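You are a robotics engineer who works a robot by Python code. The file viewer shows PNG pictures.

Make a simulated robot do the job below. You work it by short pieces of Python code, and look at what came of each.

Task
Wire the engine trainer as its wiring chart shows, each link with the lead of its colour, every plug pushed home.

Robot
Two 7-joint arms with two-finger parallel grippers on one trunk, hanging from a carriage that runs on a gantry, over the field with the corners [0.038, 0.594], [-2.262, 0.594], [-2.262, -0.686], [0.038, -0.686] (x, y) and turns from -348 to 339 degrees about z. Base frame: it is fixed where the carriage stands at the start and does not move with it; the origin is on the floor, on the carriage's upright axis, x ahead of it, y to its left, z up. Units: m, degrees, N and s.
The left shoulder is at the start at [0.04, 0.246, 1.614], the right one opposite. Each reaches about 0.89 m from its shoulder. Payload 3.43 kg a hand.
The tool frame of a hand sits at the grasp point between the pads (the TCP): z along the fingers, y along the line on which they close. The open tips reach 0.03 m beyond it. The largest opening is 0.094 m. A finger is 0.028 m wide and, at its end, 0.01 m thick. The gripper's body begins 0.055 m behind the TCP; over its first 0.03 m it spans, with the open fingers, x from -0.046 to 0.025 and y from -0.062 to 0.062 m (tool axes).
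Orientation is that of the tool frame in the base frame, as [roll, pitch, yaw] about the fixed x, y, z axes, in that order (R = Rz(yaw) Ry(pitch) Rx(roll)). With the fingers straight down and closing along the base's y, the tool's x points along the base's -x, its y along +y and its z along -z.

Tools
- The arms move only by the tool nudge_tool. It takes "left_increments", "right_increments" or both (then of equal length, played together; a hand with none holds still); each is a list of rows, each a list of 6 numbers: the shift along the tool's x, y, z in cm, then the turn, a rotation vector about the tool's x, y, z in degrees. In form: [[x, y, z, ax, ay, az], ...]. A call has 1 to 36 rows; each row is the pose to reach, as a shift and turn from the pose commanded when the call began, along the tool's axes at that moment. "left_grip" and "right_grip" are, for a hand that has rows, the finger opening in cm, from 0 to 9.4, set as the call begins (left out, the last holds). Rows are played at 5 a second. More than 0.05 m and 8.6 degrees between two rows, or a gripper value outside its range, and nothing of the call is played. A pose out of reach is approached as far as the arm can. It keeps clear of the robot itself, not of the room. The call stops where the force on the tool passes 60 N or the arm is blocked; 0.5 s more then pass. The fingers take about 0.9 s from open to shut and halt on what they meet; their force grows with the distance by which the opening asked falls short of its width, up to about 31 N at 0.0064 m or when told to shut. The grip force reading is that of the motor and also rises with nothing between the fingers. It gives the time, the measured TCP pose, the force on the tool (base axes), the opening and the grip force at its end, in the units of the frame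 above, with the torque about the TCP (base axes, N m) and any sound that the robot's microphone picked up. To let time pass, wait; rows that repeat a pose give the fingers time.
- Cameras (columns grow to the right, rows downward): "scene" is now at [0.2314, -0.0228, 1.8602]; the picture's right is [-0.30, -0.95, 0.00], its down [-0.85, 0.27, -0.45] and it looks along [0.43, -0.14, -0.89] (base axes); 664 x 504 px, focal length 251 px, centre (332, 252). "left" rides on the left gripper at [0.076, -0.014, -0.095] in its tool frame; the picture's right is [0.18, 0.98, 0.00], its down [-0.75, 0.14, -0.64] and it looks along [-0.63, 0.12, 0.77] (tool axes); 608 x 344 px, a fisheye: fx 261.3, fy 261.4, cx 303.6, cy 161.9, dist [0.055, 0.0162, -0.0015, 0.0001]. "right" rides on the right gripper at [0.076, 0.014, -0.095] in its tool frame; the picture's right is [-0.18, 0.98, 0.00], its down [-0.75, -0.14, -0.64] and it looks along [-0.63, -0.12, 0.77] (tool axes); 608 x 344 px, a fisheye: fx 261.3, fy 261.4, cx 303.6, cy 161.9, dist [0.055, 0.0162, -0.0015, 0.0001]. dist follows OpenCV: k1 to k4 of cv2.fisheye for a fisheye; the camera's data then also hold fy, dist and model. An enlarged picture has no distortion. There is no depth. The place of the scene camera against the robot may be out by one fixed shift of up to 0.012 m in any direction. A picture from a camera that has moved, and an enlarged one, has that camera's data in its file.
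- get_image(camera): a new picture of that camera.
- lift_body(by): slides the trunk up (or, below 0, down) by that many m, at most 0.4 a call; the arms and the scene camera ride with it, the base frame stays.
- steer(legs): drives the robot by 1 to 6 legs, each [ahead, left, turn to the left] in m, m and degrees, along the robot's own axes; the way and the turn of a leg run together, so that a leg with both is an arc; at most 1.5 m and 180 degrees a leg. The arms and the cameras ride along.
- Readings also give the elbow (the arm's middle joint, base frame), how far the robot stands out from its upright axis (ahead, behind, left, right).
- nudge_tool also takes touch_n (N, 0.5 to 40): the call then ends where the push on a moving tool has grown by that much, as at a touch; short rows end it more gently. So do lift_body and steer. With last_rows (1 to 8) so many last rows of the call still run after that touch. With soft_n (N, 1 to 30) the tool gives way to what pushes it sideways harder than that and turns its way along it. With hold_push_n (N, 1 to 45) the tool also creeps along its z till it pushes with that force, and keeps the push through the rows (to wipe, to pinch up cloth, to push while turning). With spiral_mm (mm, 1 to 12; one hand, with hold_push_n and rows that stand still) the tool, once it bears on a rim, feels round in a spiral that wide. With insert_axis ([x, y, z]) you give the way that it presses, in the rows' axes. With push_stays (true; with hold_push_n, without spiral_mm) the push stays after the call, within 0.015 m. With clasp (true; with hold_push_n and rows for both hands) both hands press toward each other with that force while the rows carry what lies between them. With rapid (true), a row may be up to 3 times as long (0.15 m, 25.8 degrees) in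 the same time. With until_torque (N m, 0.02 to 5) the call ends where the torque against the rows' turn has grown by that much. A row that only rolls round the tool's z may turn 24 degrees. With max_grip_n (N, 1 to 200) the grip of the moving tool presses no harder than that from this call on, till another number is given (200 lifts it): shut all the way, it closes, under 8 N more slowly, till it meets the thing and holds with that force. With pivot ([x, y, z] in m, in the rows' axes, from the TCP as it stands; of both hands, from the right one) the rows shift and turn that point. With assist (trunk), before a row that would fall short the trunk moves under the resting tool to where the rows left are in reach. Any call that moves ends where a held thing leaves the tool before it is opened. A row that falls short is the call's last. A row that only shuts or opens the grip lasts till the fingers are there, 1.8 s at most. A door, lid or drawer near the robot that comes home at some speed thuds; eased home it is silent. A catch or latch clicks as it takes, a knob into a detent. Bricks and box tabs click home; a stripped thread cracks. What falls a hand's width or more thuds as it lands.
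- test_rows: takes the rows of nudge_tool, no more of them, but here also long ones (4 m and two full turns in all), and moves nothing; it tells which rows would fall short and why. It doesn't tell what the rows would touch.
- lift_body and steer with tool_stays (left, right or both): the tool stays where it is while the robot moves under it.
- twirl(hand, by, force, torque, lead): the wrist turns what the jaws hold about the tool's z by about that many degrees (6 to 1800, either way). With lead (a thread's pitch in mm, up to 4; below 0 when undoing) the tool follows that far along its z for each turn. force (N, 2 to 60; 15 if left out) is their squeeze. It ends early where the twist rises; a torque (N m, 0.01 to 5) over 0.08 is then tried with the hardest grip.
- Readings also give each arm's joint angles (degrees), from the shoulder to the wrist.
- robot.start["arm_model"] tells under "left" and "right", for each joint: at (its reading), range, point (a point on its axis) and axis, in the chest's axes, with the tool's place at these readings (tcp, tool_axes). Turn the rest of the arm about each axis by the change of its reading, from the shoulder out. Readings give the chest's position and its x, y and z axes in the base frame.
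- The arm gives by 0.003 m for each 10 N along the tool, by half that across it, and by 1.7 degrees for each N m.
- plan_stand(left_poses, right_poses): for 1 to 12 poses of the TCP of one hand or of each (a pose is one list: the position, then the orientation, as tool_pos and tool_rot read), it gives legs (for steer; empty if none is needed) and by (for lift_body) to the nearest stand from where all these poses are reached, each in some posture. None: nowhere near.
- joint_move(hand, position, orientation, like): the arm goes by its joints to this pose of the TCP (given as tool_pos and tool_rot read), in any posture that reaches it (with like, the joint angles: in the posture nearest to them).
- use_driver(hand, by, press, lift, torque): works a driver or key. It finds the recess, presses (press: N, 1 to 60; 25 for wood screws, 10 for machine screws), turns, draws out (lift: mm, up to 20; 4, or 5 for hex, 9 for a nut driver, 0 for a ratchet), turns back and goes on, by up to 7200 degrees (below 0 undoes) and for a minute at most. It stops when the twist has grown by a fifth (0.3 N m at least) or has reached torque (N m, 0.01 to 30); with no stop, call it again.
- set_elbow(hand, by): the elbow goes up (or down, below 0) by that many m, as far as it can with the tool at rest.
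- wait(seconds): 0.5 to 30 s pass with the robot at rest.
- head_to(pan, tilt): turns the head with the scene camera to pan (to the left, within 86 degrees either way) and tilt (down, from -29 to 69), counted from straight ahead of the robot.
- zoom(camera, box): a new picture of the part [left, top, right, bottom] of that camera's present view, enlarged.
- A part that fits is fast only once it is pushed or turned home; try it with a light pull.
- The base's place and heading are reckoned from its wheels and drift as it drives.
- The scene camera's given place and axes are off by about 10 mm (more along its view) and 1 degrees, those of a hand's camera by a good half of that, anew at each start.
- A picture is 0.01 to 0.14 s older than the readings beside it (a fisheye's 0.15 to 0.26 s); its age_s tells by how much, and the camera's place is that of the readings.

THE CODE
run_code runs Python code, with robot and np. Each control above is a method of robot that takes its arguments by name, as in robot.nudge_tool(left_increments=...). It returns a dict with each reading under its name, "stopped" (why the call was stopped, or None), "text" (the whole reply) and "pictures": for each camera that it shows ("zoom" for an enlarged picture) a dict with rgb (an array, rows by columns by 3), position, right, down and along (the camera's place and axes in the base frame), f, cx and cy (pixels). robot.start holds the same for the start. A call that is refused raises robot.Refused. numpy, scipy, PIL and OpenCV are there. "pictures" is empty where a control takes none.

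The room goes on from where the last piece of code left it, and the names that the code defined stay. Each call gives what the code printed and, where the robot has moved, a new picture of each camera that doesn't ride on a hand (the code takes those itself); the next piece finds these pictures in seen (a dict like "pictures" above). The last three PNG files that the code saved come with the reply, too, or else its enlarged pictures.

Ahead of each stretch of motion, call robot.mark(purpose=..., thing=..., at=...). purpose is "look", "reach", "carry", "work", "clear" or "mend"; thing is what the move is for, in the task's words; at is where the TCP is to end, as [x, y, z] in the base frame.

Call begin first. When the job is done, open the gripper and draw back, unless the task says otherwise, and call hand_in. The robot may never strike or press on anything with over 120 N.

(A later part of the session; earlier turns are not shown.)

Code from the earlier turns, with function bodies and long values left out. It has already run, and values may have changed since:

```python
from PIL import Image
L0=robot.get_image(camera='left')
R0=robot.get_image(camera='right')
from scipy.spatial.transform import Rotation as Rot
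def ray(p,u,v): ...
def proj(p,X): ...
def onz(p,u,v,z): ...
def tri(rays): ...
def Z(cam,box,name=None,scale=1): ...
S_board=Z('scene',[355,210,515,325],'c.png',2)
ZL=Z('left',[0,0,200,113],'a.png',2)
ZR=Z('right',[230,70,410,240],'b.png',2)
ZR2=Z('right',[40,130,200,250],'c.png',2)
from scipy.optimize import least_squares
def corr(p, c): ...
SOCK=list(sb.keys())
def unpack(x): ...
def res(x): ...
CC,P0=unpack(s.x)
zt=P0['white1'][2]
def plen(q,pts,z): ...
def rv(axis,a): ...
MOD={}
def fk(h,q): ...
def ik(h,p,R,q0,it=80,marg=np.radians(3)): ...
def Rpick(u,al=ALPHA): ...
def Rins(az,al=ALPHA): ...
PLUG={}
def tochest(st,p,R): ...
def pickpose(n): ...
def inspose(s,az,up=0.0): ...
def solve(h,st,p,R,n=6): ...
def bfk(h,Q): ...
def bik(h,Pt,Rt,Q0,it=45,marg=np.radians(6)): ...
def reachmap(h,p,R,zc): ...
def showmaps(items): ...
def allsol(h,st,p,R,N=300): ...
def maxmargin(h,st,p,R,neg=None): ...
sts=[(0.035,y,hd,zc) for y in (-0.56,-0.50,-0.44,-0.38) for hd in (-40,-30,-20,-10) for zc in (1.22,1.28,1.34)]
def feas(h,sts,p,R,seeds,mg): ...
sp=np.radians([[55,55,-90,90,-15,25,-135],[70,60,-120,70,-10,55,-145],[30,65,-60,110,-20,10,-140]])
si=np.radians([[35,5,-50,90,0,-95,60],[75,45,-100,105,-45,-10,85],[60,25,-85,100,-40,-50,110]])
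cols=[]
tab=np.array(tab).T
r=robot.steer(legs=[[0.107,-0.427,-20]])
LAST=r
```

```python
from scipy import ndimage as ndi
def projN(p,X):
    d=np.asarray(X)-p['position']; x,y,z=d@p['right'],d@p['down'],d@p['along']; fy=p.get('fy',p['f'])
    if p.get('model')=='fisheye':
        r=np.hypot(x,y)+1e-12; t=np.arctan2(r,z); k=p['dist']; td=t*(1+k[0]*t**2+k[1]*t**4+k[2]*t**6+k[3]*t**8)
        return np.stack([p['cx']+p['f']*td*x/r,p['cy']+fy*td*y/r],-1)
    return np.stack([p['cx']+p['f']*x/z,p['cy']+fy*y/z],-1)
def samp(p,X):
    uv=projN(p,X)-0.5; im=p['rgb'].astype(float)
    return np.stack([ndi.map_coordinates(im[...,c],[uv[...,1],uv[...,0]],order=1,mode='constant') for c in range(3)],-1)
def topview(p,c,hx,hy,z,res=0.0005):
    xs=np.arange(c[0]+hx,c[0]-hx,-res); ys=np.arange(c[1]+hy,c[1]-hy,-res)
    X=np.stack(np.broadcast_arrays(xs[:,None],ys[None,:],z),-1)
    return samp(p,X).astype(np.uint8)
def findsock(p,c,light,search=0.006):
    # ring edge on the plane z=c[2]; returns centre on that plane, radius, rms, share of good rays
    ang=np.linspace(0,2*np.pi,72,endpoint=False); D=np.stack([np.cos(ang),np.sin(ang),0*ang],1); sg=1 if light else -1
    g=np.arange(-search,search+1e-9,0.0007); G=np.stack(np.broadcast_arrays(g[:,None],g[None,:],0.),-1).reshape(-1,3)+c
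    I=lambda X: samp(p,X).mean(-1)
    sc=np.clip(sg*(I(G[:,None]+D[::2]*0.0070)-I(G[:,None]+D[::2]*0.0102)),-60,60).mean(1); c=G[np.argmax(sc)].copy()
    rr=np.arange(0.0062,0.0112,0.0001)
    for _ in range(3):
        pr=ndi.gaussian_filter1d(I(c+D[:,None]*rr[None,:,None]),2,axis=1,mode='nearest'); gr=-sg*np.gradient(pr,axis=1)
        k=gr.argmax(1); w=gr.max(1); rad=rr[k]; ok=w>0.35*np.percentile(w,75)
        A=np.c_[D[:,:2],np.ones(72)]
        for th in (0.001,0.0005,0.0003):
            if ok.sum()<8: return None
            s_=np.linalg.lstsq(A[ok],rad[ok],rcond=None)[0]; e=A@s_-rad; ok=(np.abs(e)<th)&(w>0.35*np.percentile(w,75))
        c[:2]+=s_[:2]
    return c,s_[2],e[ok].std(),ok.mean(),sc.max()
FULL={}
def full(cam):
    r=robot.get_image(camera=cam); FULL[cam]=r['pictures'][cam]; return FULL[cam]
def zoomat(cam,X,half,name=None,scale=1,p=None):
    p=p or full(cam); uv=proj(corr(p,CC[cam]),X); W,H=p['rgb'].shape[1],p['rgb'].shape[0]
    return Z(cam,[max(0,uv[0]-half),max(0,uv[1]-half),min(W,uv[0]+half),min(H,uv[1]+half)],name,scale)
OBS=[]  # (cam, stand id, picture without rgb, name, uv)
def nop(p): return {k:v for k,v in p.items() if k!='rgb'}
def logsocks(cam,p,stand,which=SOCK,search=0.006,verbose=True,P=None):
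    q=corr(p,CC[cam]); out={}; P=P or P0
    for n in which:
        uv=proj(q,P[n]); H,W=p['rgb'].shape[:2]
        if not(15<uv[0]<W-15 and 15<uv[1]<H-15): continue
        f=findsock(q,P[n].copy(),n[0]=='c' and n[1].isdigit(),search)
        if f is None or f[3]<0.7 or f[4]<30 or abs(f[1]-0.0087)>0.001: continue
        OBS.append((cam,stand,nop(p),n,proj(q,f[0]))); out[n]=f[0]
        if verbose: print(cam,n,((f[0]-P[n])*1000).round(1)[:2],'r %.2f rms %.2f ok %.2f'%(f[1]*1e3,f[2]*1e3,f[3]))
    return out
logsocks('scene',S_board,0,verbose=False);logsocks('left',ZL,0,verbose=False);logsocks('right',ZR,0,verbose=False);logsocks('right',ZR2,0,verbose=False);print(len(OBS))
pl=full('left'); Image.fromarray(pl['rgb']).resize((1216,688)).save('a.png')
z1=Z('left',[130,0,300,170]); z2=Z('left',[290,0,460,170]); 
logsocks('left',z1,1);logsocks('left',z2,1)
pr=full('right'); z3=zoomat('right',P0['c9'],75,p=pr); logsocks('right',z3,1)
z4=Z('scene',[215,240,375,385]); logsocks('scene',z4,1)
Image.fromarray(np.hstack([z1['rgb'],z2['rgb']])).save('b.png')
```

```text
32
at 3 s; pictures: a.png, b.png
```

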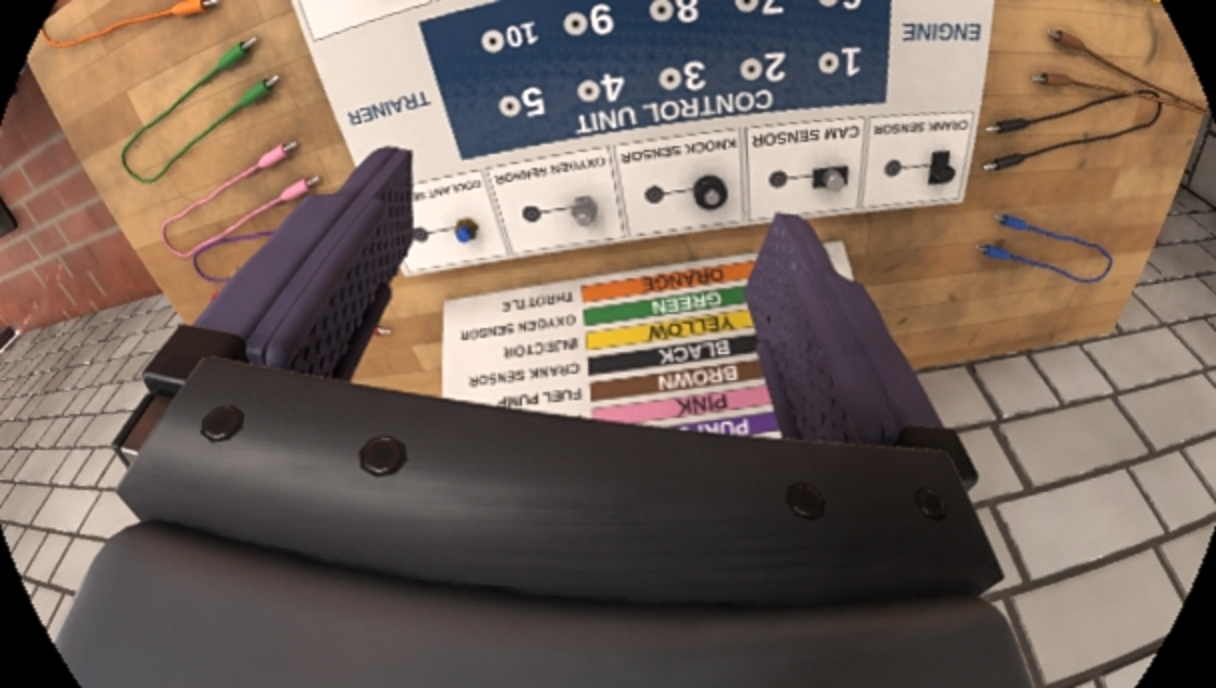

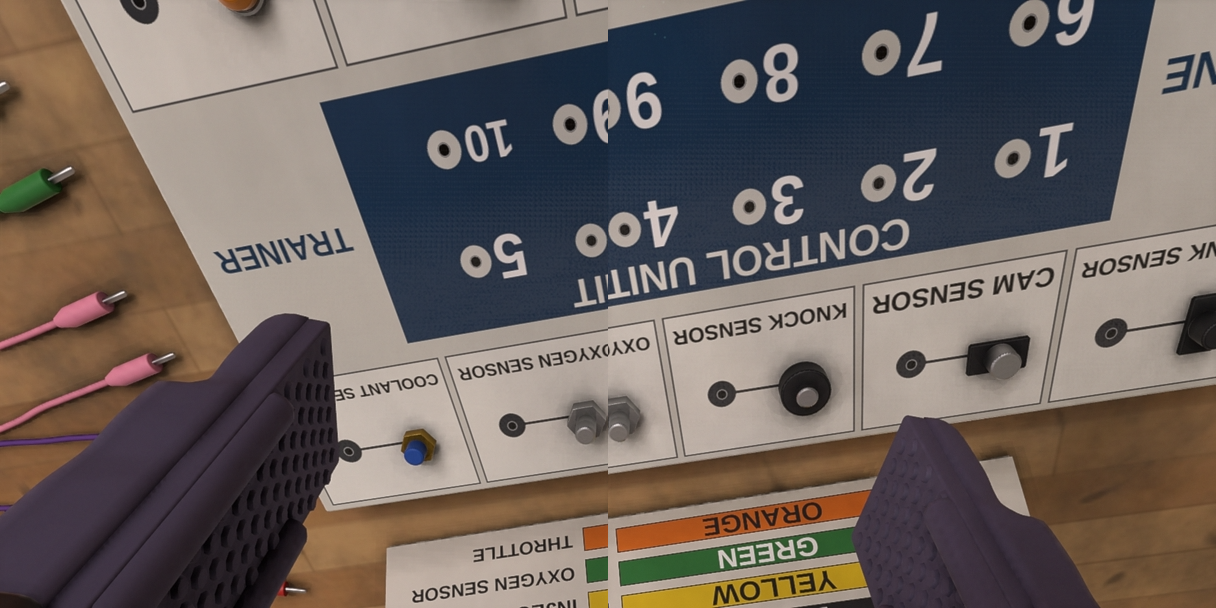

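```python
logsocks('left',z1,1,search=0.016);logsocks('left',z2,1,search=0.016);logsocks('right',z3,1,search=0.016);logsocks('scene',z4,1,search=0.016)
print(len(OBS))
```

```text
left oxy [ -2.8 -15.5] r 7.81 rms 0.09 ok 0.97
left cool [ -2. -17.] r 7.79 rms 0.09 ok 0.74
left c5 [ -2.8 -15.6] r 7.91 rms 0.05 ok 1.00
left c10 [ -3.2 -15.6] r 7.91 rms 0.04 ok 1.00
left crank [ -3.9 -13.7] r 7.89 rms 0.08 ok 0.99
left cam [ -3.6 -14.3] r 7.83 rms 0.08 ok 0.99
left knock [ -2.6 -14.4] r 7.82 rms 0.08 ok 0.99
left c1 [ -4.2 -13.7] r 7.89 rms 0.04 ok 1.00
left c2 [ -3.9 -13.9] r 7.96 rms 0.07 ok 1.00
left c3 [ -3.7 -14.7] r 7.90 rms 0.04 ok 1.00
left c4 [ -3.1 -15.3] r 7.92 rms 0.07 ok 0.94
left c6 [ -4.  -13.6] r 7.86 rms 0.09 ok 0.96
left c7 [ -4.2 -14.1] r 7.97 rms 0.06 ok 1.00
left c8 [ -4.  -15.2] r 7.90 rms 0.04 ok 1.00
right cam [ -0.9 -13.7] r 7.85 rms 0.10 ok 0.96
right oxy [  0.  -15.3] r 7.84 rms 0.11 ok 0.96
right cool [  0.9 -16.8] r 7.84 rms 0.12 ok 0.96
right c2 [ -1.5 -13.6] r 8.00 rms 0.08 ok 1.00
right c5 [ -0.3 -15.4] r 7.91 rms 0.10 ok 1.00
right c7 [ -1.9 -13.9] r 7.96 rms 0.08 ok 1.00
right c10 [ -0.7 -15.5] r 7.91 rms 0.11 ok 1.00
right inj [ -2.1 -14. ] r 7.86 rms 0.06 ok 0.99
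right fuel [ -1.3 -15.5] r 7.84 rms 0.09 ok 0.97
scene crank [ -0.5 -10.9] r 7.90 rms 0.14 ok 0.83
scene cool [ -1.3 -14.7] r 7.70 rms 0.14 ok 0.82
scene c4 [ -1.4 -13. ] r 7.97 rms 0.15 ok 0.97
scene c5 [ -1.4 -13.4] r 7.87 rms 0.17 ok 0.92
scene c8 [ -2.  -12.9] r 7.91 rms 0.15 ok 0.89
scene c9 [ -1.9 -12.4] r 7.92 rms 0.14 ok 0.96
scene c10 [ -1.8 -13.2] r 7.91 rms 0.15 ok 0.93
scene inj [ -1.9 -11.3] r 7.76 rms 0.15 ok 0.94
scene thr [ -2.4 -12. ] r 7.75 rms 0.14 ok 0.92
scene fuel [ -2.3 -12.9] r 7.73 rms 0.15 ok 0.86
scene warn [ -2.5 -13.6] r 7.74 rms 0.13 ok 0.78
66
at 3 s; pictures: none, as the robot has not moved
```

```python
def camT(p):
    A=np.array([p['right'],p['down'],p['along']]).T; U,_,Vt=np.linalg.svd(A); return np.array(p['position']),U@Vt
for a,b,c in ((L0['pictures']['left'],R0['pictures']['right'],robot.start['pictures']['scene']),(pl,pr,z4)):
    (pa,Ra),(pb,Rb),(pc,Rc)=camT(a),camT(b),camT(c)
    print((Ra.T@(pb-pa)).round(4),(Rc.T@(pa-pc)).round(4),Rot.from_matrix(Ra.T@Rb).as_rotvec(degrees=True).round(2),Rot.from_matrix(Rc.T@Ra).as_rotvec(degrees=True).round(2),pa[2],pb[2],pc[2])
def toolT(r,h): return np.array(r[h+'_tool_pos']),Rot.from_euler('xyz',r[h+'_tool_rot'],degrees=True).as_matrix()
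for r_,pp in ((robot.start,{'left':L0['pictures']['left'],'right':R0['pictures']['right']}),(LAST,{'left':pl,'right':pr})):
    for h in pp:
        p_,R_=toolT(r_,h); pc,Rc=camT(pp[h]); print(h,(R_.T@(pc-p_)).round(4),(R_.T@Rc).T.round(3).tolist())
print(robot.get_image(camera='left').keys())
print([m for m in dir(robot) if not m.startswith('_')])
print(open('now.json').read()[:600])
```

```text
[-0.1125 -0.2288 -0.1682] [-0.0851  0.0773  0.5989] [  0.06 -13.73  16.25] [-21.59 -17.87 153.89] 1.2904 1.2722 1.8602
[-0.1137 -0.2294 -0.167 ] [-0.0847  0.0775  0.5977] [ -0.03 -13.6   16.22] [-21.51 -17.93 153.87] 1.2914 1.2719 1.8602
left [ 0.0781 -0.014  -0.0947] [[0.184, 0.983, -0.002], [-0.755, 0.14, -0.641], [-0.63, 0.119, 0.767]]
right [ 0.076   0.0131 -0.0962] [[-0.187, 0.982, 0.0], [-0.753, -0.143, -0.643], [-0.631, -0.12, 0.766]]
left [ 0.0776 -0.0147 -0.0953] [[0.185, 0.983, -0.0], [-0.753, 0.142, -0.643], [-0.632, 0.119, 0.766]]
right [ 0.076   0.0129 -0.0945] [[-0.184, 0.983, 0.0], [-0.754, -0.141, -0.642], [-0.631, -0.118, 0.767]]
dict_keys(['stopped', 'text', 'taken', 'pictures'])
['Refused', 'start']
{"scene": "pics/017_scene"}
at 3 s; pictures: none, as the robot has not moved
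```

```python
def layout(l):
    # board frame: origin at c3; l: far x, c6 x, near x, CU pitch, comp pitch, comp y offset
    D={}
    for i,n in enumerate(['crank','cam','knock','oxy','cool']): D[n]=(l[0],l[5]-(i-2)*l[4])
    for i,n in enumerate(['ign','inj','thr','fuel','warn']): D[n]=(l[2],l[5]-(i-2)*l[4])
    for i in range(5): D['c%d'%(i+1)]=(0,-(i-2)*l[3]); D['c%d'%(i+6)]=(l[1],-(i-2)*l[3])
    return D
def boardP(l,b,z):
    c,s=np.cos(b[2]),np.sin(b[2])
    return {n:np.array([b[0]+c*x-s*y,b[1]+s*x+c*y,z]) for n,(x,y) in layout(l).items()}
BA=dict(l=np.array([0.093,-0.05,-0.124,0.06,0.102,-0.023]),z=0.9045,b={0:np.array([0.5505,-0.552,0]),1:np.array([0.5485,-0.566,0.])})
def runBA(verbose=True):
    global CC
    groups={}
    for cam,st,p,n,uv in OBS: groups.setdefault((cam,st,tuple(np.round(p['position'],4))),[]).append((p,n,uv))
    keys=list(groups); stands=sorted(set(k[1] for k in keys)); cams=['scene','left','right']
    # rays in camera axes
    G=[]
    for k in keys:
        p0=groups[k][0][0]; pos,A=camT(p0)
        xy=np.array([[(uv[0]-p['cx'])/p['f'],(uv[1]-p['cy'])/p['f']] for p,n,uv in groups[k]]); w=np.array([min(p['f'],900) for p,n,uv in groups[k]])
        G.append((pos,A,xy,w,[n for p,n,uv in groups[k]]))
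    ns=len(stands)
    def res(x):
        l=x[18:24]; z=x[24]; r=[]
        Ps={st:boardP(l,x[25+3*i:28+3*i],z) for i,st in enumerate(stands)}
        for j,(k,(pos,A,xy,w,nn)) in enumerate(zip(keys,G)):
            c=x[6*cams.index(k[0]):][:6]+x[25+3*ns+6*j:][:6]
            X=(np.array([Ps[k[1]][n] for n in nn])-pos-A@c[:3])@(A@Rot.from_rotvec(c[3:]).as_matrix())
            r.append(((X[:,:2]/X[:,2:]-xy)*w[:,None]).ravel()/0.4)
        r.append(x[:18]/np.r_[[0.009]*3,[0.012]*3,[0.004]*3,[0.007]*3,[0.004]*3,[0.007]*3])
        r.append(x[25+3*ns:]/np.tile(np.r_[[0.0008]*3,[0.002]*3],len(keys)))
        r.append([(l[3]-0.06)/0.0001,(l[1]+0.05)/0.0002])
        if 'ztouch' in BA: r.append([(z-BA['ztouch'])/0.0005])
        return np.concatenate(r)
    x0=np.r_[CC['scene'],CC['left'],CC['right'],BA['l'],BA['z'],np.concatenate([BA['b'][s_] for s_ in stands]),np.zeros(6*len(keys))]
    s_=least_squares(res,x0,x_scale=1e-3,loss='soft_l1',f_scale=2.0); x=s_.x
    CC={c:x[6*i:6*i+6] for i,c in enumerate(cams)}; BA['l']=x[18:24]; BA['z']=x[24]
    for i,st in enumerate(stands): BA['b'][st]=x[25+3*i:28+3*i]
    if verbose:
        sd=np.sqrt(np.diag(np.linalg.inv(s_.jac.T@s_.jac)))
        print('n',len(OBS),'rms',np.sqrt(np.mean(s_.fun**2)).round(2),'l',(BA['l']*1e3).round(2),'z',round(BA['z'],4),'+-',sd[24].round(4))
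        for i,c in enumerate(cams): print(c,(CC[c][:3]*1e3).round(1),np.degrees(CC[c][3:]).round(2),'sd',(sd[6*i:6*i+3]*1e3).round(1))
        print({k:(v[:2].round(4).tolist(),round(np.degrees(v[2]),2)) for k,v in BA['b'].items()})
runBA()
STAND=1; P=boardP(BA['l'],BA['b'][1],BA['z'])
def mapstand(X,s0,s1):
    a,b=BA['b'][s0],BA['b'][s1]; Rm=rv([0,0,1],b[2]-a[2]); X=np.array(X,float)
    return Rm@(X-np.r_[a[:2],0])+np.r_[b[:2],0]
zz=Z('scene',[120,290,250,440],'a.png',1.5)
```

```text
n 66 rms 0.29 l [  92.77  -50.23 -123.76   59.96  102.52  -23.27] z 0.9078 +- 0.0029
scene [ 5.  12.4  4.7] [ 0.68 -0.14 -0.45] sd [3.3 4.1 3.1]
left [ 0.6  2.  -0.8] [ 0.07  0.12 -0.34] sd [2.9 2.9 2.8]
right [-0.1  0.5  0.6] [-0.02 -0.14  0.78] sd [2.8 2.9 2.8]
{0: ([0.5497, -0.5515], np.float64(0.21)), 1: ([0.5458, -0.5681], np.float64(0.25))}
at 3 s; pictures: a.png
```

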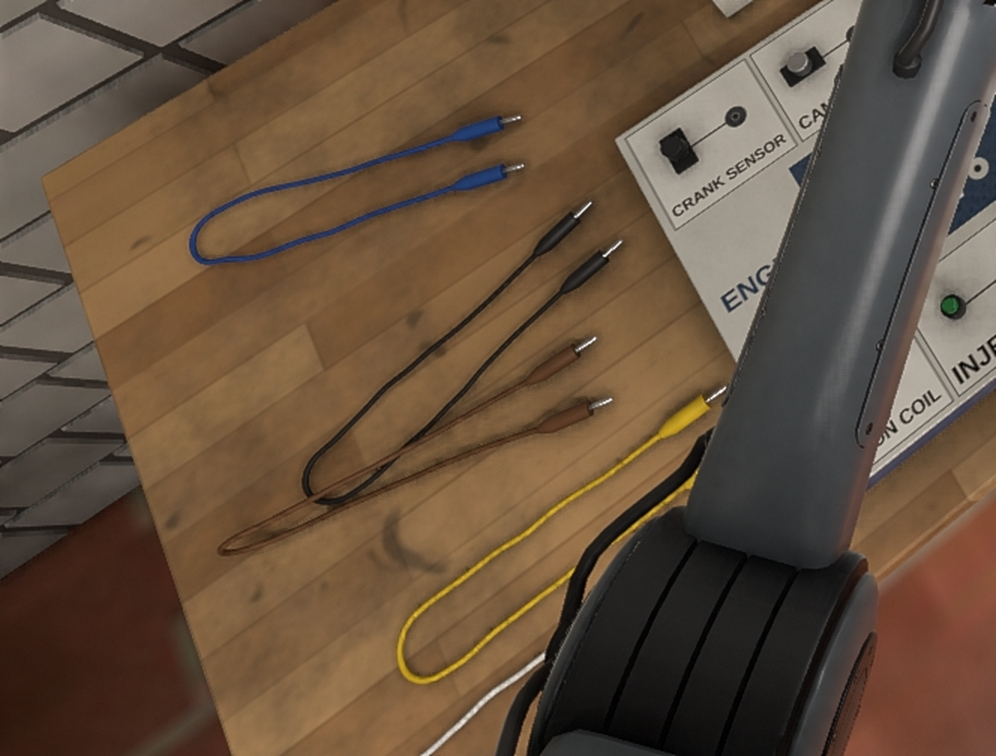

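```python
P0s0=dict(P0); P0=P
for n in list(PLUG):
    t,u=PLUG[n]; t2=mapstand(t,0,1); t2[2]=zt+0.002; PLUG[n]=(t2,u)
zt=zt+0.002
stL=(0.031,-0.439,-20.5,1.35)
si2=np.radians([[35,5,-50,90,0,-95,60],[75,45,-100,105,-45,-10,85],[60,25,-85,100,-40,-50,110],[60,60,-80,90,-50,0,0],[40,30,-40,70,-30,-70,-60],[60,50,-70,70,-60,-20,-30]])
azs=[0,20,40,60,90,120,160,180]; print(azs)
for s_ in ['c6','fuel','crank','c7','inj','c8','c1','knock']:
    print(s_,[int(sum(feas('left',[stL],*inspose(s_,az),si2,mg)[0] for mg in (4,10,16,22))) for az in azs])
```

```text
[0, 20, 40, 60, 90, 120, 160, 180]
c6 [3, 4, 4, 4, 4, 3, 3, 3]
fuel [1, 3, 4, 4, 4, 4, 3, 2]
crank [0, 1, 4, 4, 4, 4, 4, 4]
c7 [3, 4, 4, 4, 4, 4, 4, 2]
inj [4, 4, 4, 4, 3, 2, 2, 1]
c8 [3, 4, 4, 4, 4, 4, 4, 2]
c1 [3, 4, 4, 4, 4, 4, 4, 3]
knock [0, 0, 0, 4, 4, 4, 4, 4]
at 3 s; pictures: none, as the robot has not moved
```

```python
C1=np.array([-0.014,0,0.03]); UP=np.array([0,0,1.])
CMD={h:list(toolT(LAST,h)) for h in ('left','right')}
GRIP={'left':9.4,'right':9.4}
def sstep(s,a=0,b=1):
    t=np.clip((s-a)/(b-a),0,1); return t*t*(3-2*t)
def ang(Ra,Rb): return np.degrees(np.linalg.norm(Rot.from_matrix(Ra.T@Rb).as_rotvec()))
def rotpath(Ra,Rb,roll_hint):
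    za,zb_=Ra[:,2],Rb[:,2]; ax=np.cross(za,zb_); sw=np.arctan2(np.linalg.norm(ax),za@zb_); ax=ax/(np.linalg.norm(ax)+1e-12)
    M=(rv(ax,sw)@Ra).T@Rb; ph=np.arctan2(M[1,0],M[0,0]); ph+=2*np.pi*np.round((np.radians(roll_hint)-ph)/(2*np.pi))
    return (lambda s,s2=None: rv(ax,sw*(s if s2 is None else s2))@Ra@rv([0,0,1],ph*s)),np.degrees(ph),np.degrees(sw)
def bez(pts):
    from math import comb
    pts=np.array(pts); n=len(pts)-1
    return lambda s: sum(comb(n,i)*s**i*(1-s)**(n-i)*pts[i] for i in range(n+1))
def sample(f,N=None,vmax=0.04,wmax=8.2,ease=2.0):
    S=np.linspace(0,1,401); PP=[f(s) for s in S]
    d=np.array([max(np.linalg.norm(a[0]-b[0])/vmax,ang(a[1],b[1])/wmax) for a,b in zip(PP[:-1],PP[1:])]); L=np.r_[0,np.cumsum(d+1e-9)]
    N=N or min(36,max(2,int(np.ceil(L[-1]+ease))))
    for e in np.linspace(ease,0.01,12):
        t=np.arange(N)+0.5; v=np.minimum(1,np.minimum(t,N-t)/e); c=np.cumsum(v)/v.sum()*L[-1]
        if np.diff(np.r_[0,c]).max()<=1.03: break
    return [f(s) for s in np.interp(c,L,S)]
def torows(h,poses):
    p0,R0=CMD[h]; rows=[]; prev=np.zeros(3)
    for p,R in poses:
        v=Rot.from_matrix(R0.T@R).as_rotvec(degrees=True); n=np.linalg.norm(v)
        if n>1e-6:
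            alt=v*(n-360)/n
            if np.linalg.norm(alt-prev)<np.linalg.norm(v-prev): v=alt
        prev=v; rows.append([round(float(a),4) for a in np.r_[100*R0.T@(p-p0),v]])
    return rows
def brief(r,h):
    print('t',r['clock'],'stop',r['stopped'],h,'pos',r[h+'_tool_pos'],'F',r[h+'_wrist_force'],'gap',r[h+'_finger_gap'],r[h+'_grasp_force'],'q',[round(a) for a in r[h+'_joint angles']],'chest z',r['chest position'][2])
    std=set(robot.start.keys())
    for ln in r['text'].split('\n'):
        if ln.split(':')[0] not in std: print('  >',ln)
def fuse(r,h,k=0.35):
    p,R=toolT(r,h); CMD[h][0]=CMD[h][0]+k*(p-CMD[h][0]); v=Rot.from_matrix(CMD[h][1].T@R).as_rotvec(); CMD[h][1]=CMD[h][1]@Rot.from_rotvec(k*v).as_matrix()
def play(k=0.35,quiet=False,**kw):
    global LAST
    a={};hs=[h for h in ('left','right') if kw.get(h) is not None]
    for h in hs: a[h+'_increments']=torows(h,kw[h])
    a.update({x:v for x,v in kw.items() if x not in ('left','right')})
    r=robot.nudge_tool(**a); LAST=r
    for h in hs:
        if h+'_grip' in a: GRIP[h]=a[h+'_grip']
        CMD[h]=[kw[h][-1][0].copy(),kw[h][-1][1].copy()]; p,R=toolT(r,h); e=p-CMD[h][0]; ea=ang(R,CMD[h][1])
        if not quiet: brief(r,h); print('  off mm',(e*1e3).round(1),'deg',round(ea,2))
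        fuse(r,h,1.0 if (r['stopped'] or np.linalg.norm(e)>0.004 or ea>1.5) else k)
    return r
def test(**kw):
    r=robot.test_rows(**{h+'_increments':torows(h,kw[h]) for h in kw}); print('test:',r['text']); return r
def handpts(h,gap):
    sy=-1 if h=='left' else 1; o=gap/2; L=[]
    for x in(-0.014,0.014):
        for y in(-1,1):
            L+=[(x,y*(o+0.01),0.03),(x,y*(o+0.015),0.005),(x,y*(o+0.015),-0.025)]
    for y in(-0.062,0,0.062):
        L+=[(-0.046,y,-0.055),(0.025,y,-0.055),(-0.046,y,-0.085),(0.025,y,-0.085),(-0.05,y*0.8,-0.13),(0.04,y*0.8,-0.13)]
    cc=np.array([0.076,sy*0.014,-0.095]); al=np.array([-0.63,-sy*0.12,0.77]); dn=np.array([-0.75,-sy*0.14,-0.64]); rt=np.cross(dn,al)
    for a in(0,-0.035):
        for b in(-0.02,0.02):
            for c in(-0.02,0.02): L.append(cc+a*al+b*dn+c*rt)
    for a in np.arange(0,6.28,0.785): L.append((0.062*np.cos(a),0.062*np.sin(a),-0.19))
    return np.array(L)
def floorz(X):
    b=BA['b'][STAND]; x=X[:,0]-b[0]; y=X[:,1]-b[1]; z=np.full(len(X),zt-0.0065)
    on=(x>-0.185)&(x<0.14)&(np.abs(y)<0.27); z[on]=BA['z']
    ch=(x>0.178)&(y<0.17)&(y>-0.27); z[ch]=np.maximum(z[ch],zt+np.minimum(0.33,(x[ch]-0.178)*5))
    z[x>0.40]=2
    return z
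def clear(h,poses,gap=0.026):
    H=handpts(h,gap); out=[]
    for p,R in poses:
        X=H@R.T+p; d=X[:,2]-floorz(X); out.append(int(round(d.min()*1e3)))
    return out
def pickpose(n,up=0.0,back=0.032):
    t,u=PLUG[n]; R=Rpick(u); c1=t-u*back; c1[2]=zt-0.0065+up
    return c1-R@C1,R
DZ=0.262
pa,Ra=CMD['left']; pb,Rb=pickpose('brown1',0.05+DZ)
fr,ph,sw=rotpath(Ra,Rb,130); print(ph,sw)
fl=lambda s:(pa+(pb-pa)*s,fr(s))
PL=sample(fl)
pa2,Ra2=CMD['right']; Rb2=Rpick([np.cos(np.radians(58)),np.sin(np.radians(58))]); pb2=np.array([0.27,-0.97,1.03+DZ])
fr2,ph2,sw2=rotpath(Ra2,Rb2,-130); print(ph2,sw2)
PR_=sample(lambda s:(pa2+(pb2-pa2)*s,fr2(s)))
print(len(PL),len(PR_)); test(left=PL); test(right=PR_)
```

```text
265.7674293329088 59.999999999999986
-258.34344991590456 59.979940573660336
36 35
test: left hand would fall short: row 3, 4, 5, 6, 7, 8, 9, 10, 11, 12, 13, 14, 15, 16, 17, 18, 19, 20, 21, 22, 23, 24, 25, 26, 27, 28, 29, 30, 31, 32, 33, 34, 35, 36 (row 3: the arm would meet the robot's body; short by 0.009 m and 6.0 degrees; another posture of the arm reaches the last pose; with assist the robot looks for a place from which the rows are in reach)
test: right hand would fall short: row 2, 3, 4, 5, 6, 7, 8, 9, 10, 11, 12, 13, 14, 15, 16, 17, 18, 19, 20, 21, 22, 23, 24, 25, 26, 27, 28, 29, 30, 31, 32, 33, 34, 35 (row 2: the arm would meet the robot's body; short by 0.008 m and 7.0 degrees; another posture of the arm reaches the last pose; with assist the robot looks for a place from which the rows are in reach)
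at 3 s; pictures: scene
```

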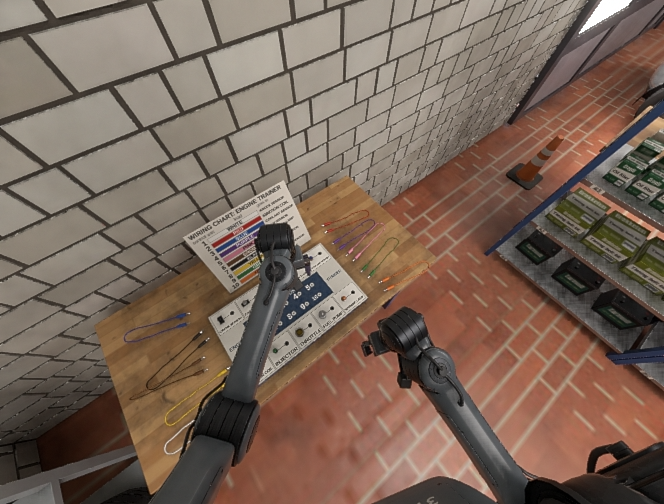

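```python
def delay(s,a): # starts slowly, then linear
    return (s*s/(2*a) if s<a else s-a/2)/(1-a/2)
def early(s,a): return 1-delay(1-s,a)
for a,b in ((0.3,0.5),(0.6,0.7),(0.9,0.99)):
    PL=sample(lambda s:(pa+(pb-pa)*early(s,b),fr(delay(s,a),early(s,b))),N=36,ease=1)
    PR_=sample(lambda s:(pa2+(pb2-pa2)*early(s,b),fr2(delay(s,a),early(s,b))),N=36,ease=1)
    print(max(ang(x[1],y[1]) for x,y in zip(PL[:-1],PL[1:])))
    test(left=PL); test(right=PR_)
```

```text
7.989293527343742
test: left hand would fall short: row 2, 3, 4, 5, 6, 7, 8, 9, 10, 11, 12, 13, 14, 15, 16, 17, 18, 19, 20, 21, 22, 23, 24, 25, 26, 27, 28, 29, 30, 31, 32, 33, 34, 35, 36 (row 2: the arm would meet the robot's body; short by 0.017 m and 3.0 degrees; another posture of the arm reaches the last pose; with assist the robot looks for a place from which the rows are in reach)
test: right hand would fall short: row 1, 2, 3, 4, 5, 6, 7, 8, 9, 10, 11, 12, 13, 14, 15, 16, 17, 18, 19, 20, 21, 22, 23, 24, 25, 26, 27, 28, 29, 30, 31, 32, 33, 34, 35, 36 (row 1: the arm would meet the robot's body; short by 0.016 m and 3.0 degrees; another posture of the arm reaches the last pose; with assist the robot looks for a place from which the rows are in reach)
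8.210407808486849
test: left hand would fall short: row 2, 3, 4, 5, 6, 7, 8, 9, 10, 11, 12, 13, 14, 15, 16, 17, 18, 19, 20, 21, 22, 23, 24, 25, 26, 27, 28, 29, 30, 31, 32, 33, 34, 35, 36 (row 2: the arm would meet the robot's body; short by 0.015 m and 2.0 degrees; another posture of the arm reaches the last pose; with assist the robot looks for a place from which the rows are in reach)
test: right hand would fall short: row 1, 2, 3, 4, 5, 6, 7, 8, 9, 10, 11, 12, 13, 14, 15, 16, 17, 18, 19, 20, 21, 22, 23, 24, 25, 26, 27, 28, 29, 30, 31, 32, 33, 34, 35, 36 (row 1: the arm would meet the robot's body; short by 0.017 m and 3.0 degrees; another posture of the arm reaches the last pose; with assist the robot looks for a place from which the rows are in reach)
8.395219932143107
test: left hand would fall short: row 2, 3, 4, 5, 6, 7, 8, 9, 10, 11, 12, 13, 14, 15, 16, 17, 18, 19, 20, 21, 22, 23, 24, 25, 26, 27, 28, 29, 30, 31, 32, 33, 34, 35, 36 (row 2: the arm would meet the robot's body; short by 0.015 m and 2.0 degrees; another posture of the arm reaches the last pose; with assist the robot looks for a place from which the rows are in reach)
test: right hand would fall short: row 1, 2, 3, 4, 5, 6, 7, 8, 9, 10, 11, 12, 13, 14, 15, 16, 17, 18, 19, 20, 21, 22, 23, 24, 25, 26, 27, 28, 29, 30, 31, 32, 33, 34, 35, 36 (row 1: the arm would meet the robot's body; short by 0.017 m and 3.0 degrees; another posture of the arm reaches the last pose; with assist the robot looks for a place from which the rows are in reach)
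at 3 s; pictures: scene
```

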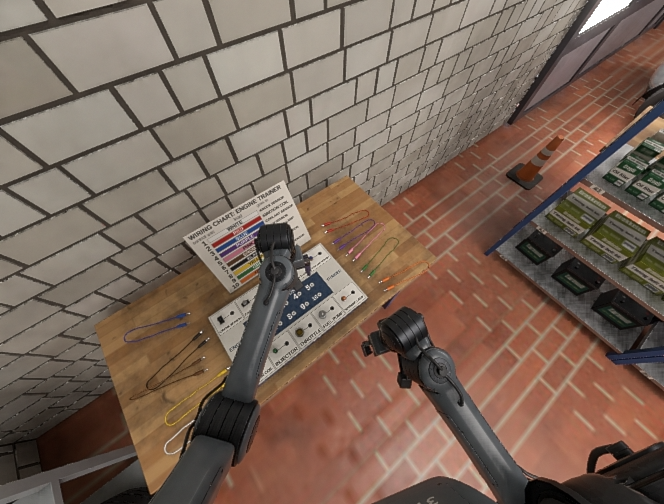

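```python
def stand_now():
    x,y,hd=LAST['robot x, y, heading']; c=LAST['chest position']; A=np.array(LAST['chest axes']).T
    return (c[0],c[1],np.degrees(np.arctan2(A[1,0],A[0,0])),c[2])
def fromchest(st,p,R):
    Rc=Rot.from_euler('z',st[2],degrees=True).as_matrix(); return Rc@p+np.array([st[0],st[1],st[3]]),Rc@R
def qnow(h): return np.radians(LAST[h+'_joint angles'])
def jpath(h,pb,Rb,seed,qa=None,start=None):
    st=stand_now(); qa=qnow(h) if qa is None else qa; qb,e=ik(h,*tochest(st,pb,Rb),np.radians(seed))
    print(h,'goal q',np.degrees(qb).round(),round(e,4))
    pa,Ra=start or CMD[h]; p0,R0=fromchest(st,*fk(h,qa)[:2]); p1,R1=fromchest(st,*fk(h,qb)[:2])
    v0=Rot.from_matrix(R0.T@Ra).as_rotvec(); v1=Rot.from_matrix(R1.T@Rb).as_rotvec()
    def f(s):
        p,R=fromchest(st,*fk(h,qa+(qb-qa)*s)[:2])
        return p+(pa-p0)*(1-s)+(pb-p1)*s, R@Rot.from_rotvec(v0*(1-s)+v1*s).as_matrix()
    return f
def steps(h,PP):
    Q=[CMD[h]]+list(PP); return round(max(np.linalg.norm(x[0]-y[0]) for x,y in zip(Q[:-1],Q[1:])),4),round(max(ang(x[1],y[1]) for x,y in zip(Q[:-1],Q[1:])),2)
def simq(h,PP,q=None,st=None):
    st=st or stand_now(); q=qnow(h) if q is None else q; out=[]
    for p,R in PP:
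        Q,e=bik(h,*[a[None] for a in tochest(st,p,R)],q[None],it=8,marg=np.radians(2)); q=Q[0]; out.append(np.r_[np.degrees(q),e[0]*1e3])
    return np.array(out)
fl=jpath('left',pb,Rb,[60,55,-100,70,-15,40,-140]); fr_=jpath('right',pb2,Rb2,[55,60,-95,90,-15,35,-140])
PL=sample(fl,N=36,ease=1); PR_=sample(fr_,N=36,ease=1); print(steps('left',PL),steps('right',PR_))
print(np.array([p for p,R in PL[::5]]).round(2)); print(np.array([p for p,R in PR_[::5]]).round(2)); print(clear('left',PL[::3],0.094))
test(left=PL); test(right=PR_)
print(simq('left',PL)[::4].round())
```

```text
left goal q [  73.   76. -117.   78.  -29.   62. -160.] 0.0001
right goal q [  59.   86.  -85.   92.  -38.   53. -151.] 0.0
(np.float64(0.0397), np.float64(8.15)) (np.float64(0.0367), np.float64(7.53))
[[ 0.54 -0.61  1.2 ]
 [ 0.63 -0.61  1.22]
 [ 0.69 -0.61  1.24]
 [ 0.72 -0.61  1.25]
 [ 0.72 -0.58  1.24]
 [ 0.7  -0.49  1.2 ]
 [ 0.64 -0.32  1.17]
 [ 0.54 -0.17  1.21]]
[[ 0.23 -0.7   1.18]
 [ 0.31 -0.7   1.19]
 [ 0.38 -0.69  1.2 ]
 [ 0.42 -0.68  1.21]
 [ 0.44 -0.69  1.2 ]
 [ 0.42 -0.74  1.2 ]
 [ 0.36 -0.85  1.22]
 [ 0.27 -0.97  1.29]]
[257, 256, 260, 269, 209, 207, 148, 79, 78, 188, 239, 293]
test: every row is in reach
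test: every row is in reach
[[  27.   -8.  -31.   77.   21. -103.    8.    0.]
 [  31.   -0.  -39.   78.   11.  -88.   -2.    0.]
 [  37.    9.  -49.   78.    3.  -73.  -12.    0.]
 [  46.   19.  -64.   78.   -0.  -58.  -23.    0.]
 [  54.   26.  -79.   78.    1.  -41.  -40.    0.]
 [  61.   34.  -91.   78.    2.  -23.  -60.    0.]
 [  66.   42. -103.   78.    1.   -3.  -82.    0.]
 [  74.   53. -117.   79.   -3.   23. -108.    0.]
 [  82.   66. -130.   79.   -8.   48. -133.    0.]]
at 3 s; pictures: scene
```

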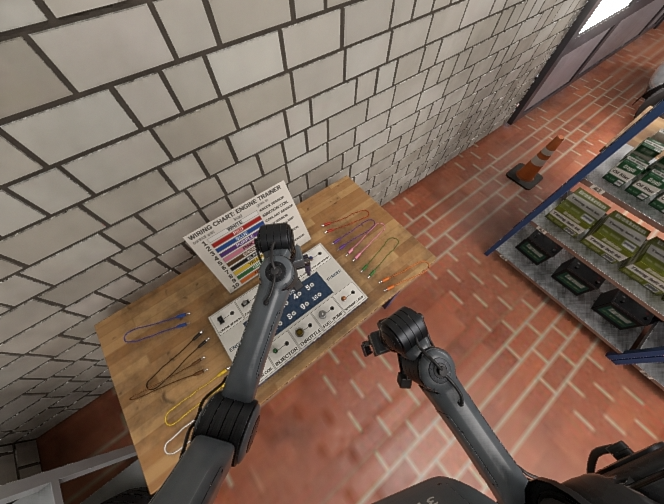

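```python
def straighten(f,w):
    pa,pb=f(0)[0],f(1)[0]
    def g(s):
        p,R=f(s); return p*(1-w)+w*(pa+(pb-pa)*sstep(s)),R
    return g
def ok(**kw):
    return 'every row is in reach' in robot.test_rows(**{h+'_increments':torows(h,kw[h]) for h in kw})['text']
for w in (0.8,0.6,0.4,0.2,0):
    PL=sample(straighten(fl,w),N=36,ease=1); PR_=sample(straighten(fr_,w),N=36,ease=1)
    o=ok(left=PL,right=PR_); print(w,o,min(clear('left',PL,0.094)),steps('left',PL))
    if o: break
print(simq('left',PL)[-1].round(),simq('right',PR_)[-1].round())
robot.mark(purpose='reach',thing='brown lead, first plug',at=[float(a) for a in pb])
r=play(left=PL,right=PR_,left_grip=2.8,right_grip=2.8)
```

```text
0.8 True 235 (np.float64(0.0255), np.float64(7.59))
[  91.   73. -144.   80.   -6.   64. -144.    0.] [  15.   81.  -34.   90.  -53.   49. -159.    0.]
t 10.6 stop None left pos [0.5404, -0.1715, 1.2079] F [-0.1, -0.9, -0.2] gap 0.0282 0.1 q [84, 75, -132, 80, -18, 63, -152] chest z 1.6111
  > left joints allow a turn about the tool's z of: [30.0, -360.0]
  > right joints allow a turn about the tool's z of: [340.0, -10.0]
  off mm [-1.5 -1.6  1.4] deg 0.18
t 10.6 stop None right pos [0.2708, -0.9714, 1.2904] F [0.3, 0.2, 0.1] gap 0.0278 0.1 q [16, 81, -34, 89, -54, 49, -159] chest z 1.6111
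  > left joints allow a turn about the tool's z of: [30.0, -360.0]
  > right joints allow a turn about the tool's z of: [340.0, -10.0]
  off mm [ 0.8 -1.4 -1.6] deg 0.29
at 11 s; pictures: scene
```

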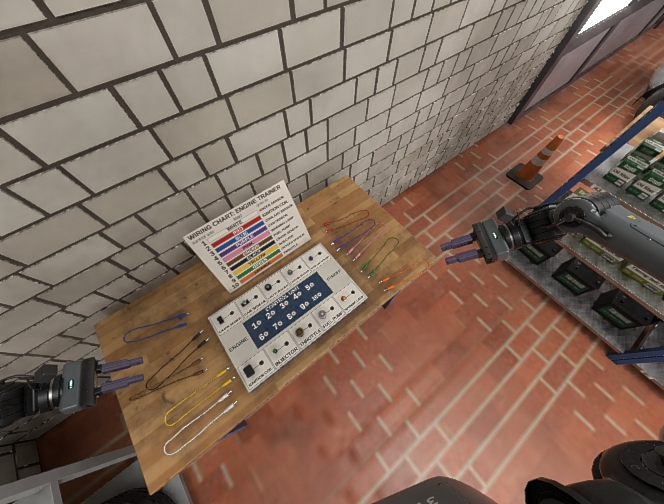

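```python
print(LAST['left_elbow'],LAST['right_elbow'],LAST['stands out'])
pl=full('left');pr=full('right')
Image.fromarray(np.vstack([pl['rgb'],pr['rgb']])).save('a.png')
def boardshots(cam,half=70,cs=('c6','c10','cam','oxy'),search=0.007):
    p=full(cam); q=corr(p,CC[cam]); out={}; done=[]
    for c in cs:
        uv=proj(q,P[c]); H,W=p['rgb'].shape[:2]
        if not(0<uv[0]<W and 0<uv[1]<H) or any(np.abs(uv-d).max()<half*0.5 for d in done): continue
        done.append(uv); z_=zoomat(cam,P[c],half,p=p); out.update(logsocks(cam,z_,STAND,which=[n for n in SOCK if n not in out],search=search,verbose=False,P=P))
    print(cam,{n:((v-P[n])*1e3).round(1)[:2].tolist() for n,v in out.items()})
    return out
boardshots('left',60);boardshots('right',60);boardshots('scene',55)
runBA(); P=P0=boardP(BA['l'],BA['b'][STAND],BA['z'])
# shelf corner seen at the start by both hand cameras
print(tri([ray(L0['pictures']['left'],757/2,38/2),ray(robot.start['pictures']['scene'],243,333)]))
```

```text
[0.3662, 0.0425, 1.5816] [-0.0941, -1.0082, 1.5477] [0.451, 0.094, 0.653, 0.64]
left {}
right {}
scene {'crank': [-0.1, 1.0], 'cam': [-0.2, 1.0], 'c1': [-0.0, 1.1], 'c2': [-0.1, 1.1], 'c3': [-0.1, 1.1], 'c4': [-0.1, 1.0], 'c5': [-0.2, 1.1], 'c6': [-0.0, 1.1], 'c7': [-0.1, 1.2], 'c8': [-0.1, 1.1], 'c9': [-0.2, 1.1], 'c10': [-0.2, 1.2], 'ign': [-0.0, 1.3], 'inj': [-0.0, 1.2], 'thr': [-0.1, 1.2], 'fuel': [-0.2, 1.1], 'knock': [-0.2, 1.1], 'cool': [-0.4, 1.2], 'oxy': [-0.5, 1.1]}
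n 85 rms 0.27 l [  92.75  -50.24 -123.77   59.96  102.52  -23.26] z 0.9078 +- 0.0029
scene [ 5.5 13.   4.6] [ 0.73 -0.15 -0.45] sd [3.2 3.7 3. ]
left [ 0.6  2.1 -0.7] [ 0.07  0.12 -0.33] sd [2.9 2.9 2.8]
right [-0.1  0.5  0.6] [-0.01 -0.14  0.78] sd [2.8 2.9 2.8]
{0: ([0.5498, -0.5515], np.float64(0.21)), 1: ([0.5459, -0.5681], np.float64(0.24))}
(array([0.51761778, 0.24563339, 0.67231547]), [np.float64(0.06039826687413769), np.float64(0.06039826687413782)])
at 11 s; pictures: a.png
```

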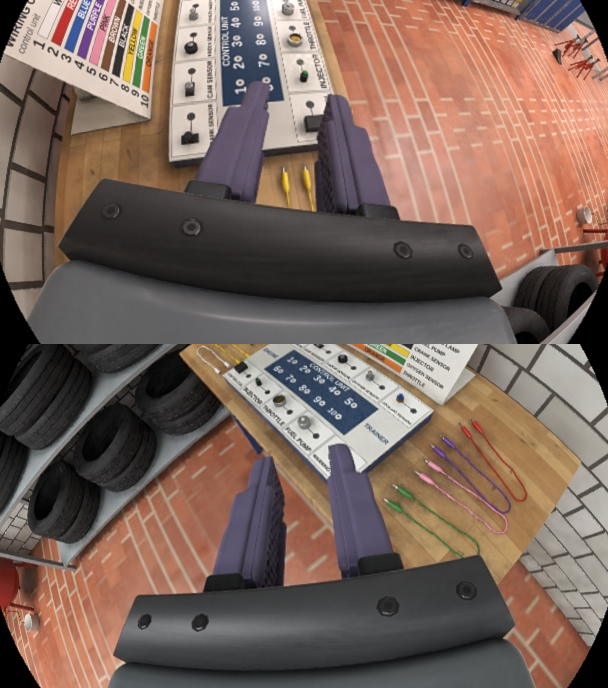

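```python
def logsocks(cam,p,stand,which=SOCK,search=0.006,verbose=True,P=None):
    q=corr(p,CC[cam]); out={}; P=P or P0
    for n in which:
        uv=proj(q,P[n]); H,W=p['rgb'].shape[:2]
        if not(15<uv[0]<W-15 and 15<uv[1]<H-15) or (P[n]-q['position'])@q['along']<0: continue
        f=findsock(q,P[n].copy(),n[0]=='c' and n[1].isdigit(),search)
        if f is None or f[3]<0.75 or f[4]<25 or abs(f[1]-0.0079)>0.0005: continue
        OBS.append((cam,stand,nop(p),n,proj(q,f[0]))); out[n]=f[0]
        if verbose: print(cam,n,((f[0]-P[n])*1000).round(1)[:2],'r %.2f rms %.2f ok %.2f'%(f[1]*1e3,f[2]*1e3,f[3]))
    return out
boardshots('left',60,search=0.018);boardshots('right',60,search=0.018)
runBA(); P=P0=boardP(BA['l'],BA['b'][STAND],BA['z'])
```

```text
left {'c1': [18.4, 10.3], 'c2': [18.1, 9.4], 'c3': [17.7, 8.5], 'c4': [17.4, 7.4], 'c6': [17.6, 10.2], 'c7': [17.3, 9.4], 'c8': [17.0, 8.4], 'c9': [16.7, 7.4], 'ign': [16.8, 11.4], 'inj': [16.2, 9.7], 'thr': [15.6, 7.9], 'c5': [17.1, 6.6], 'c10': [16.3, 6.4], 'fuel': [15.0, 6.1], 'warn': [14.3, 4.1], 'crank': [19.8, 10.8], 'cam': [19.3, 9.5], 'knock': [18.8, 8.1], 'oxy': [18.3, 6.7], 'cool': [17.7, 5.1]}
right {'crank': [9.7, -17.9], 'cam': [10.0, -17.7], 'c1': [8.7, -18.9], 'c2': [8.9, -18.7], 'c3': [8.9, -18.5], 'c6': [8.3, -19.5], 'c7': [8.3, -19.2], 'c8': [8.4, -19.0], 'c9': [8.5, -19.0], 'ign': [7.8, -20.9], 'inj': [7.8, -20.2], 'thr': [7.9, -19.6], 'fuel': [7.9, -19.3], 'knock': [10.5, -17.9], 'oxy': [10.8, -18.2], 'c4': [9.2, -18.8], 'c5': [9.3, -18.8], 'c10': [8.6, -19.1], 'cool': [11.0, -18.7]}
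n 124 rms 0.75 l [  93.89  -50.82 -125.25   60.61  103.68  -23.5 ] z 0.8835 +- 0.0016
scene [ 0.5 11.5 21.1] [ 0.8  -0.07 -0.14] sd [1.8 2.8 5.4]
left [-0.4 -1.6 24. ] [-0.07 -0.12 -0.18] sd [1.2 1.6 2.8]
right [ 2.9 -5.3 22.8] [-0.08 -0.45  1.11] sd [1.  0.9 3.4]
{0: ([0.5616, -0.5574], np.float64(-0.17)), 1: ([0.561, -0.5713], np.float64(-0.06))}
at 11 s; pictures: 065_zoom.png, 066_zoom.png, 067_zoom.png
```

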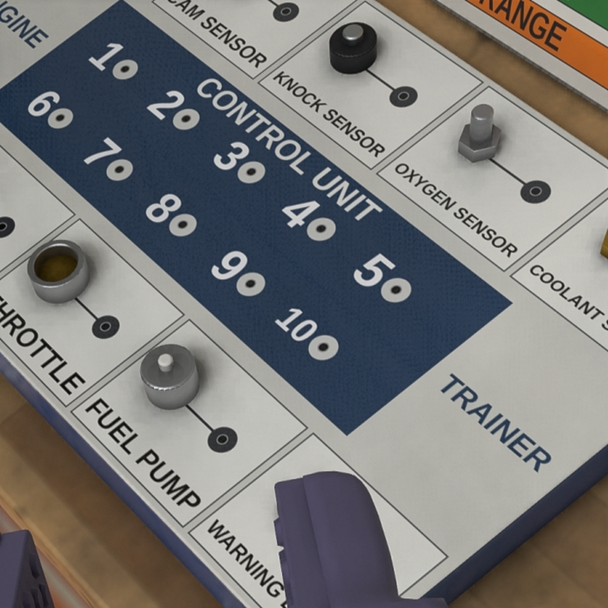

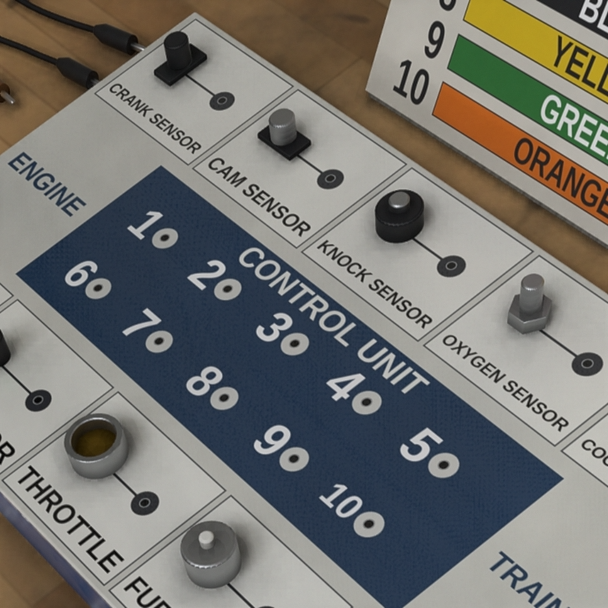

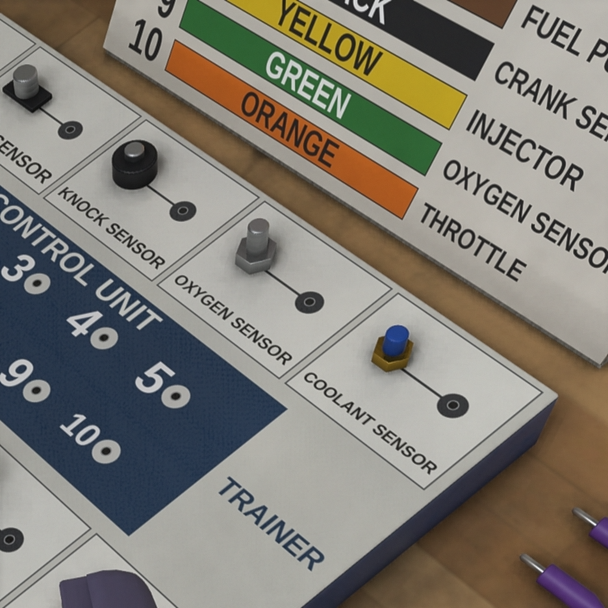

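```python
def runBA(verbose=True,sig=(0.006,0.006,0.012),loss='linear',show=False):
    global CC
    groups={}
    for cam,st,p,n,uv in OBS: groups.setdefault((cam,st,tuple(np.round(p['position'],4))),[]).append((p,n,uv))
    keys=list(groups); stands=sorted(set(k[1] for k in keys)); cams=['scene','left','right']; G=[]
    for k in keys:
        p0=groups[k][0][0]; pos,A=camT(p0)
        xy=np.array([[(uv[0]-p['cx'])/p['f'],(uv[1]-p['cy'])/p['f']] for p,n,uv in groups[k]]); w=np.array([min(p['f'],900) for p,n,uv in groups[k]])
        G.append((pos,A,xy,w,[n for p,n,uv in groups[k]]))
    ns=len(stands); sg=np.array(sig)
    def res(x):
        l=x[18:24]; z=x[24]; r=[]
        Ps={st:boardP(l,x[25+3*i:28+3*i],z) for i,st in enumerate(stands)}
        for j,(k,(pos,A,xy,w,nn)) in enumerate(zip(keys,G)):
            c=x[6*cams.index(k[0]):][:6]+x[25+3*ns+6*j:][:6]
            X=(np.array([Ps[k[1]][n] for n in nn])-pos-A@c[:3])@(A@Rot.from_rotvec(c[3:]).as_matrix())
            r.append(((X[:,:2]/X[:,2:]-xy)*w[:,None]).ravel()/0.25)
        r.append(x[:18]/np.r_[sg*1.8,[0.015]*3,sg,[0.009]*3,sg,[0.009]*3])
        r.append(x[25+3*ns:]/np.tile(np.r_[[0.0008]*3,[0.002]*3],len(keys)))
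        if 'ztouch' in BA: r.append([(z-BA['ztouch'])/0.0005])
        return np.concatenate(r)
    x0=np.r_[CC['scene'],CC['left'],CC['right'],BA['l'],BA['z'],np.concatenate([BA['b'][s_] for s_ in stands]),np.zeros(6*len(keys))]
    s_=least_squares(res,x0,x_scale=1e-3,loss=loss,f_scale=2.0); x=s_.x
    CC={c:x[6*i:6*i+6] for i,c in enumerate(cams)}; BA['l']=x[18:24]; BA['z']=x[24]
    for i,st in enumerate(stands): BA['b'][st]=x[25+3*i:28+3*i]
    if verbose:
        sd=np.sqrt(np.diag(np.linalg.inv(s_.jac.T@s_.jac)))
        print('n',len(OBS),'rms',np.sqrt(np.mean(s_.fun**2)).round(2),'l',(BA['l']*1e3).round(2),'+-',(sd[21]*1e3).round(2),'z',round(BA['z'],4),'+-',sd[24].round(4))
        for i,c in enumerate(cams): print(c,(CC[c][:3]*1e3).round(1),np.degrees(CC[c][3:]).round(2),'sd',(sd[6*i:6*i+3]*1e3).round(1))
        print({k:(v[:2].round(4).tolist(),float(round(np.degrees(v[2]),2))) for k,v in BA['b'].items()})
        if show:
            for j,k in enumerate(keys): print(k[0],k[1],len(G[j][4]),(x[25+3*ns+6*j:][:3]*1e3).round(1),np.degrees(x[25+3*ns+6*j:][3:6]).round(2))
runBA(show=True)
runBA(sig=(0.004,0.004,0.004),show=True)
```

```text
n 124 rms 0.36 l [  95.45  -51.74 -127.43   61.7   105.5   -23.93] +- 0.23 z 0.8863 +- 0.0014
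scene [0.5 8.3 1. ] [ 0.8  -0.02 -0.1 ] sd [1.4 1.9 4.8]
left [ 1.8  4.3 14.8] [-0.02 -0.13 -0.12] sd [1.  1.3 2.7]
right [ 0.8 -3.6 11.2] [-0.05 -0.51  1.15] sd [0.9 0.8 3.1]
{0: ([0.5609, -0.5653], -0.21), 1: ([0.5616, -0.5685], -0.11)}
scene 0 15 [-0.2  0.2 -0.1] [-0.03 -0.01  0.06]
left 0 8 [-0.1  0.2 -0.2] [ 0.03 -0.07  0.01]
right 0 9 [-0.1 -0.1  0.4] [-0.03  0.08 -0.06]
left 1 14 [0.2 0.4 0.5] [0.03 0.09 0.07]
right 1 9 [ 0.6 -0.5 -0.3] [ 0.08  0.13 -0.03]
scene 1 11 [ 0.  -0.1  0. ] [ 0.02  0.01 -0.04]
scene 1 19 [ 0.1 -0.   0.1] [ 0.02 -0.   -0.03]
left 1 20 [-0.2 -0.6 -0.2] [-0.06 -0.03 -0.09]
right 1 19 [-0.4  0.6 -0.1] [-0.05 -0.24  0.15]
n 124 rms 0.42 l [  95.97  -52.03 -128.13   62.05  106.09  -24.06] +- 0.16 z 0.8885 +- 0.0011
scene [ 0.8  6.9 -6.9] [ 0.79 -0.01 -0.09] sd [1.4 1.8 3.2]
left [ 2.8  5.9 10. ] [-0.03 -0.13 -0.11] sd [0.9 1.  1.8]
right [-0.3 -2.8  5.9] [-0.04 -0.52  1.16] sd [0.8 0.7 2. ]
{0: ([0.5597, -0.568], -0.22), 1: ([0.5612, -0.5676], -0.13)}
scene 0 15 [-0.2  0.3 -0.1] [-0.04 -0.    0.06]
left 0 8 [-0.2  0.2 -0. ] [ 0.02 -0.06  0.  ]
right 0 9 [-0.  -0.2  0.4] [-0.02  0.09 -0.07]
left 1 14 [-0.1  0.7  1.1] [0.02 0.08 0.07]
right 1 9 [ 0.8 -0.5 -0. ] [ 0.07  0.13 -0.02]
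scene 1 11 [ 0.  -0.1  0. ] [ 0.02  0.01 -0.04]
scene 1 19 [ 0.1 -0.1  0.1] [ 0.03 -0.   -0.02]
left 1 20 [ 0.4 -0.6 -0.6] [-0.04 -0.02 -0.08]
right 1 19 [-0.8  0.6 -0.2] [-0.06 -0.24  0.15]
at 11 s; pictures: none, as the robot has not moved
```

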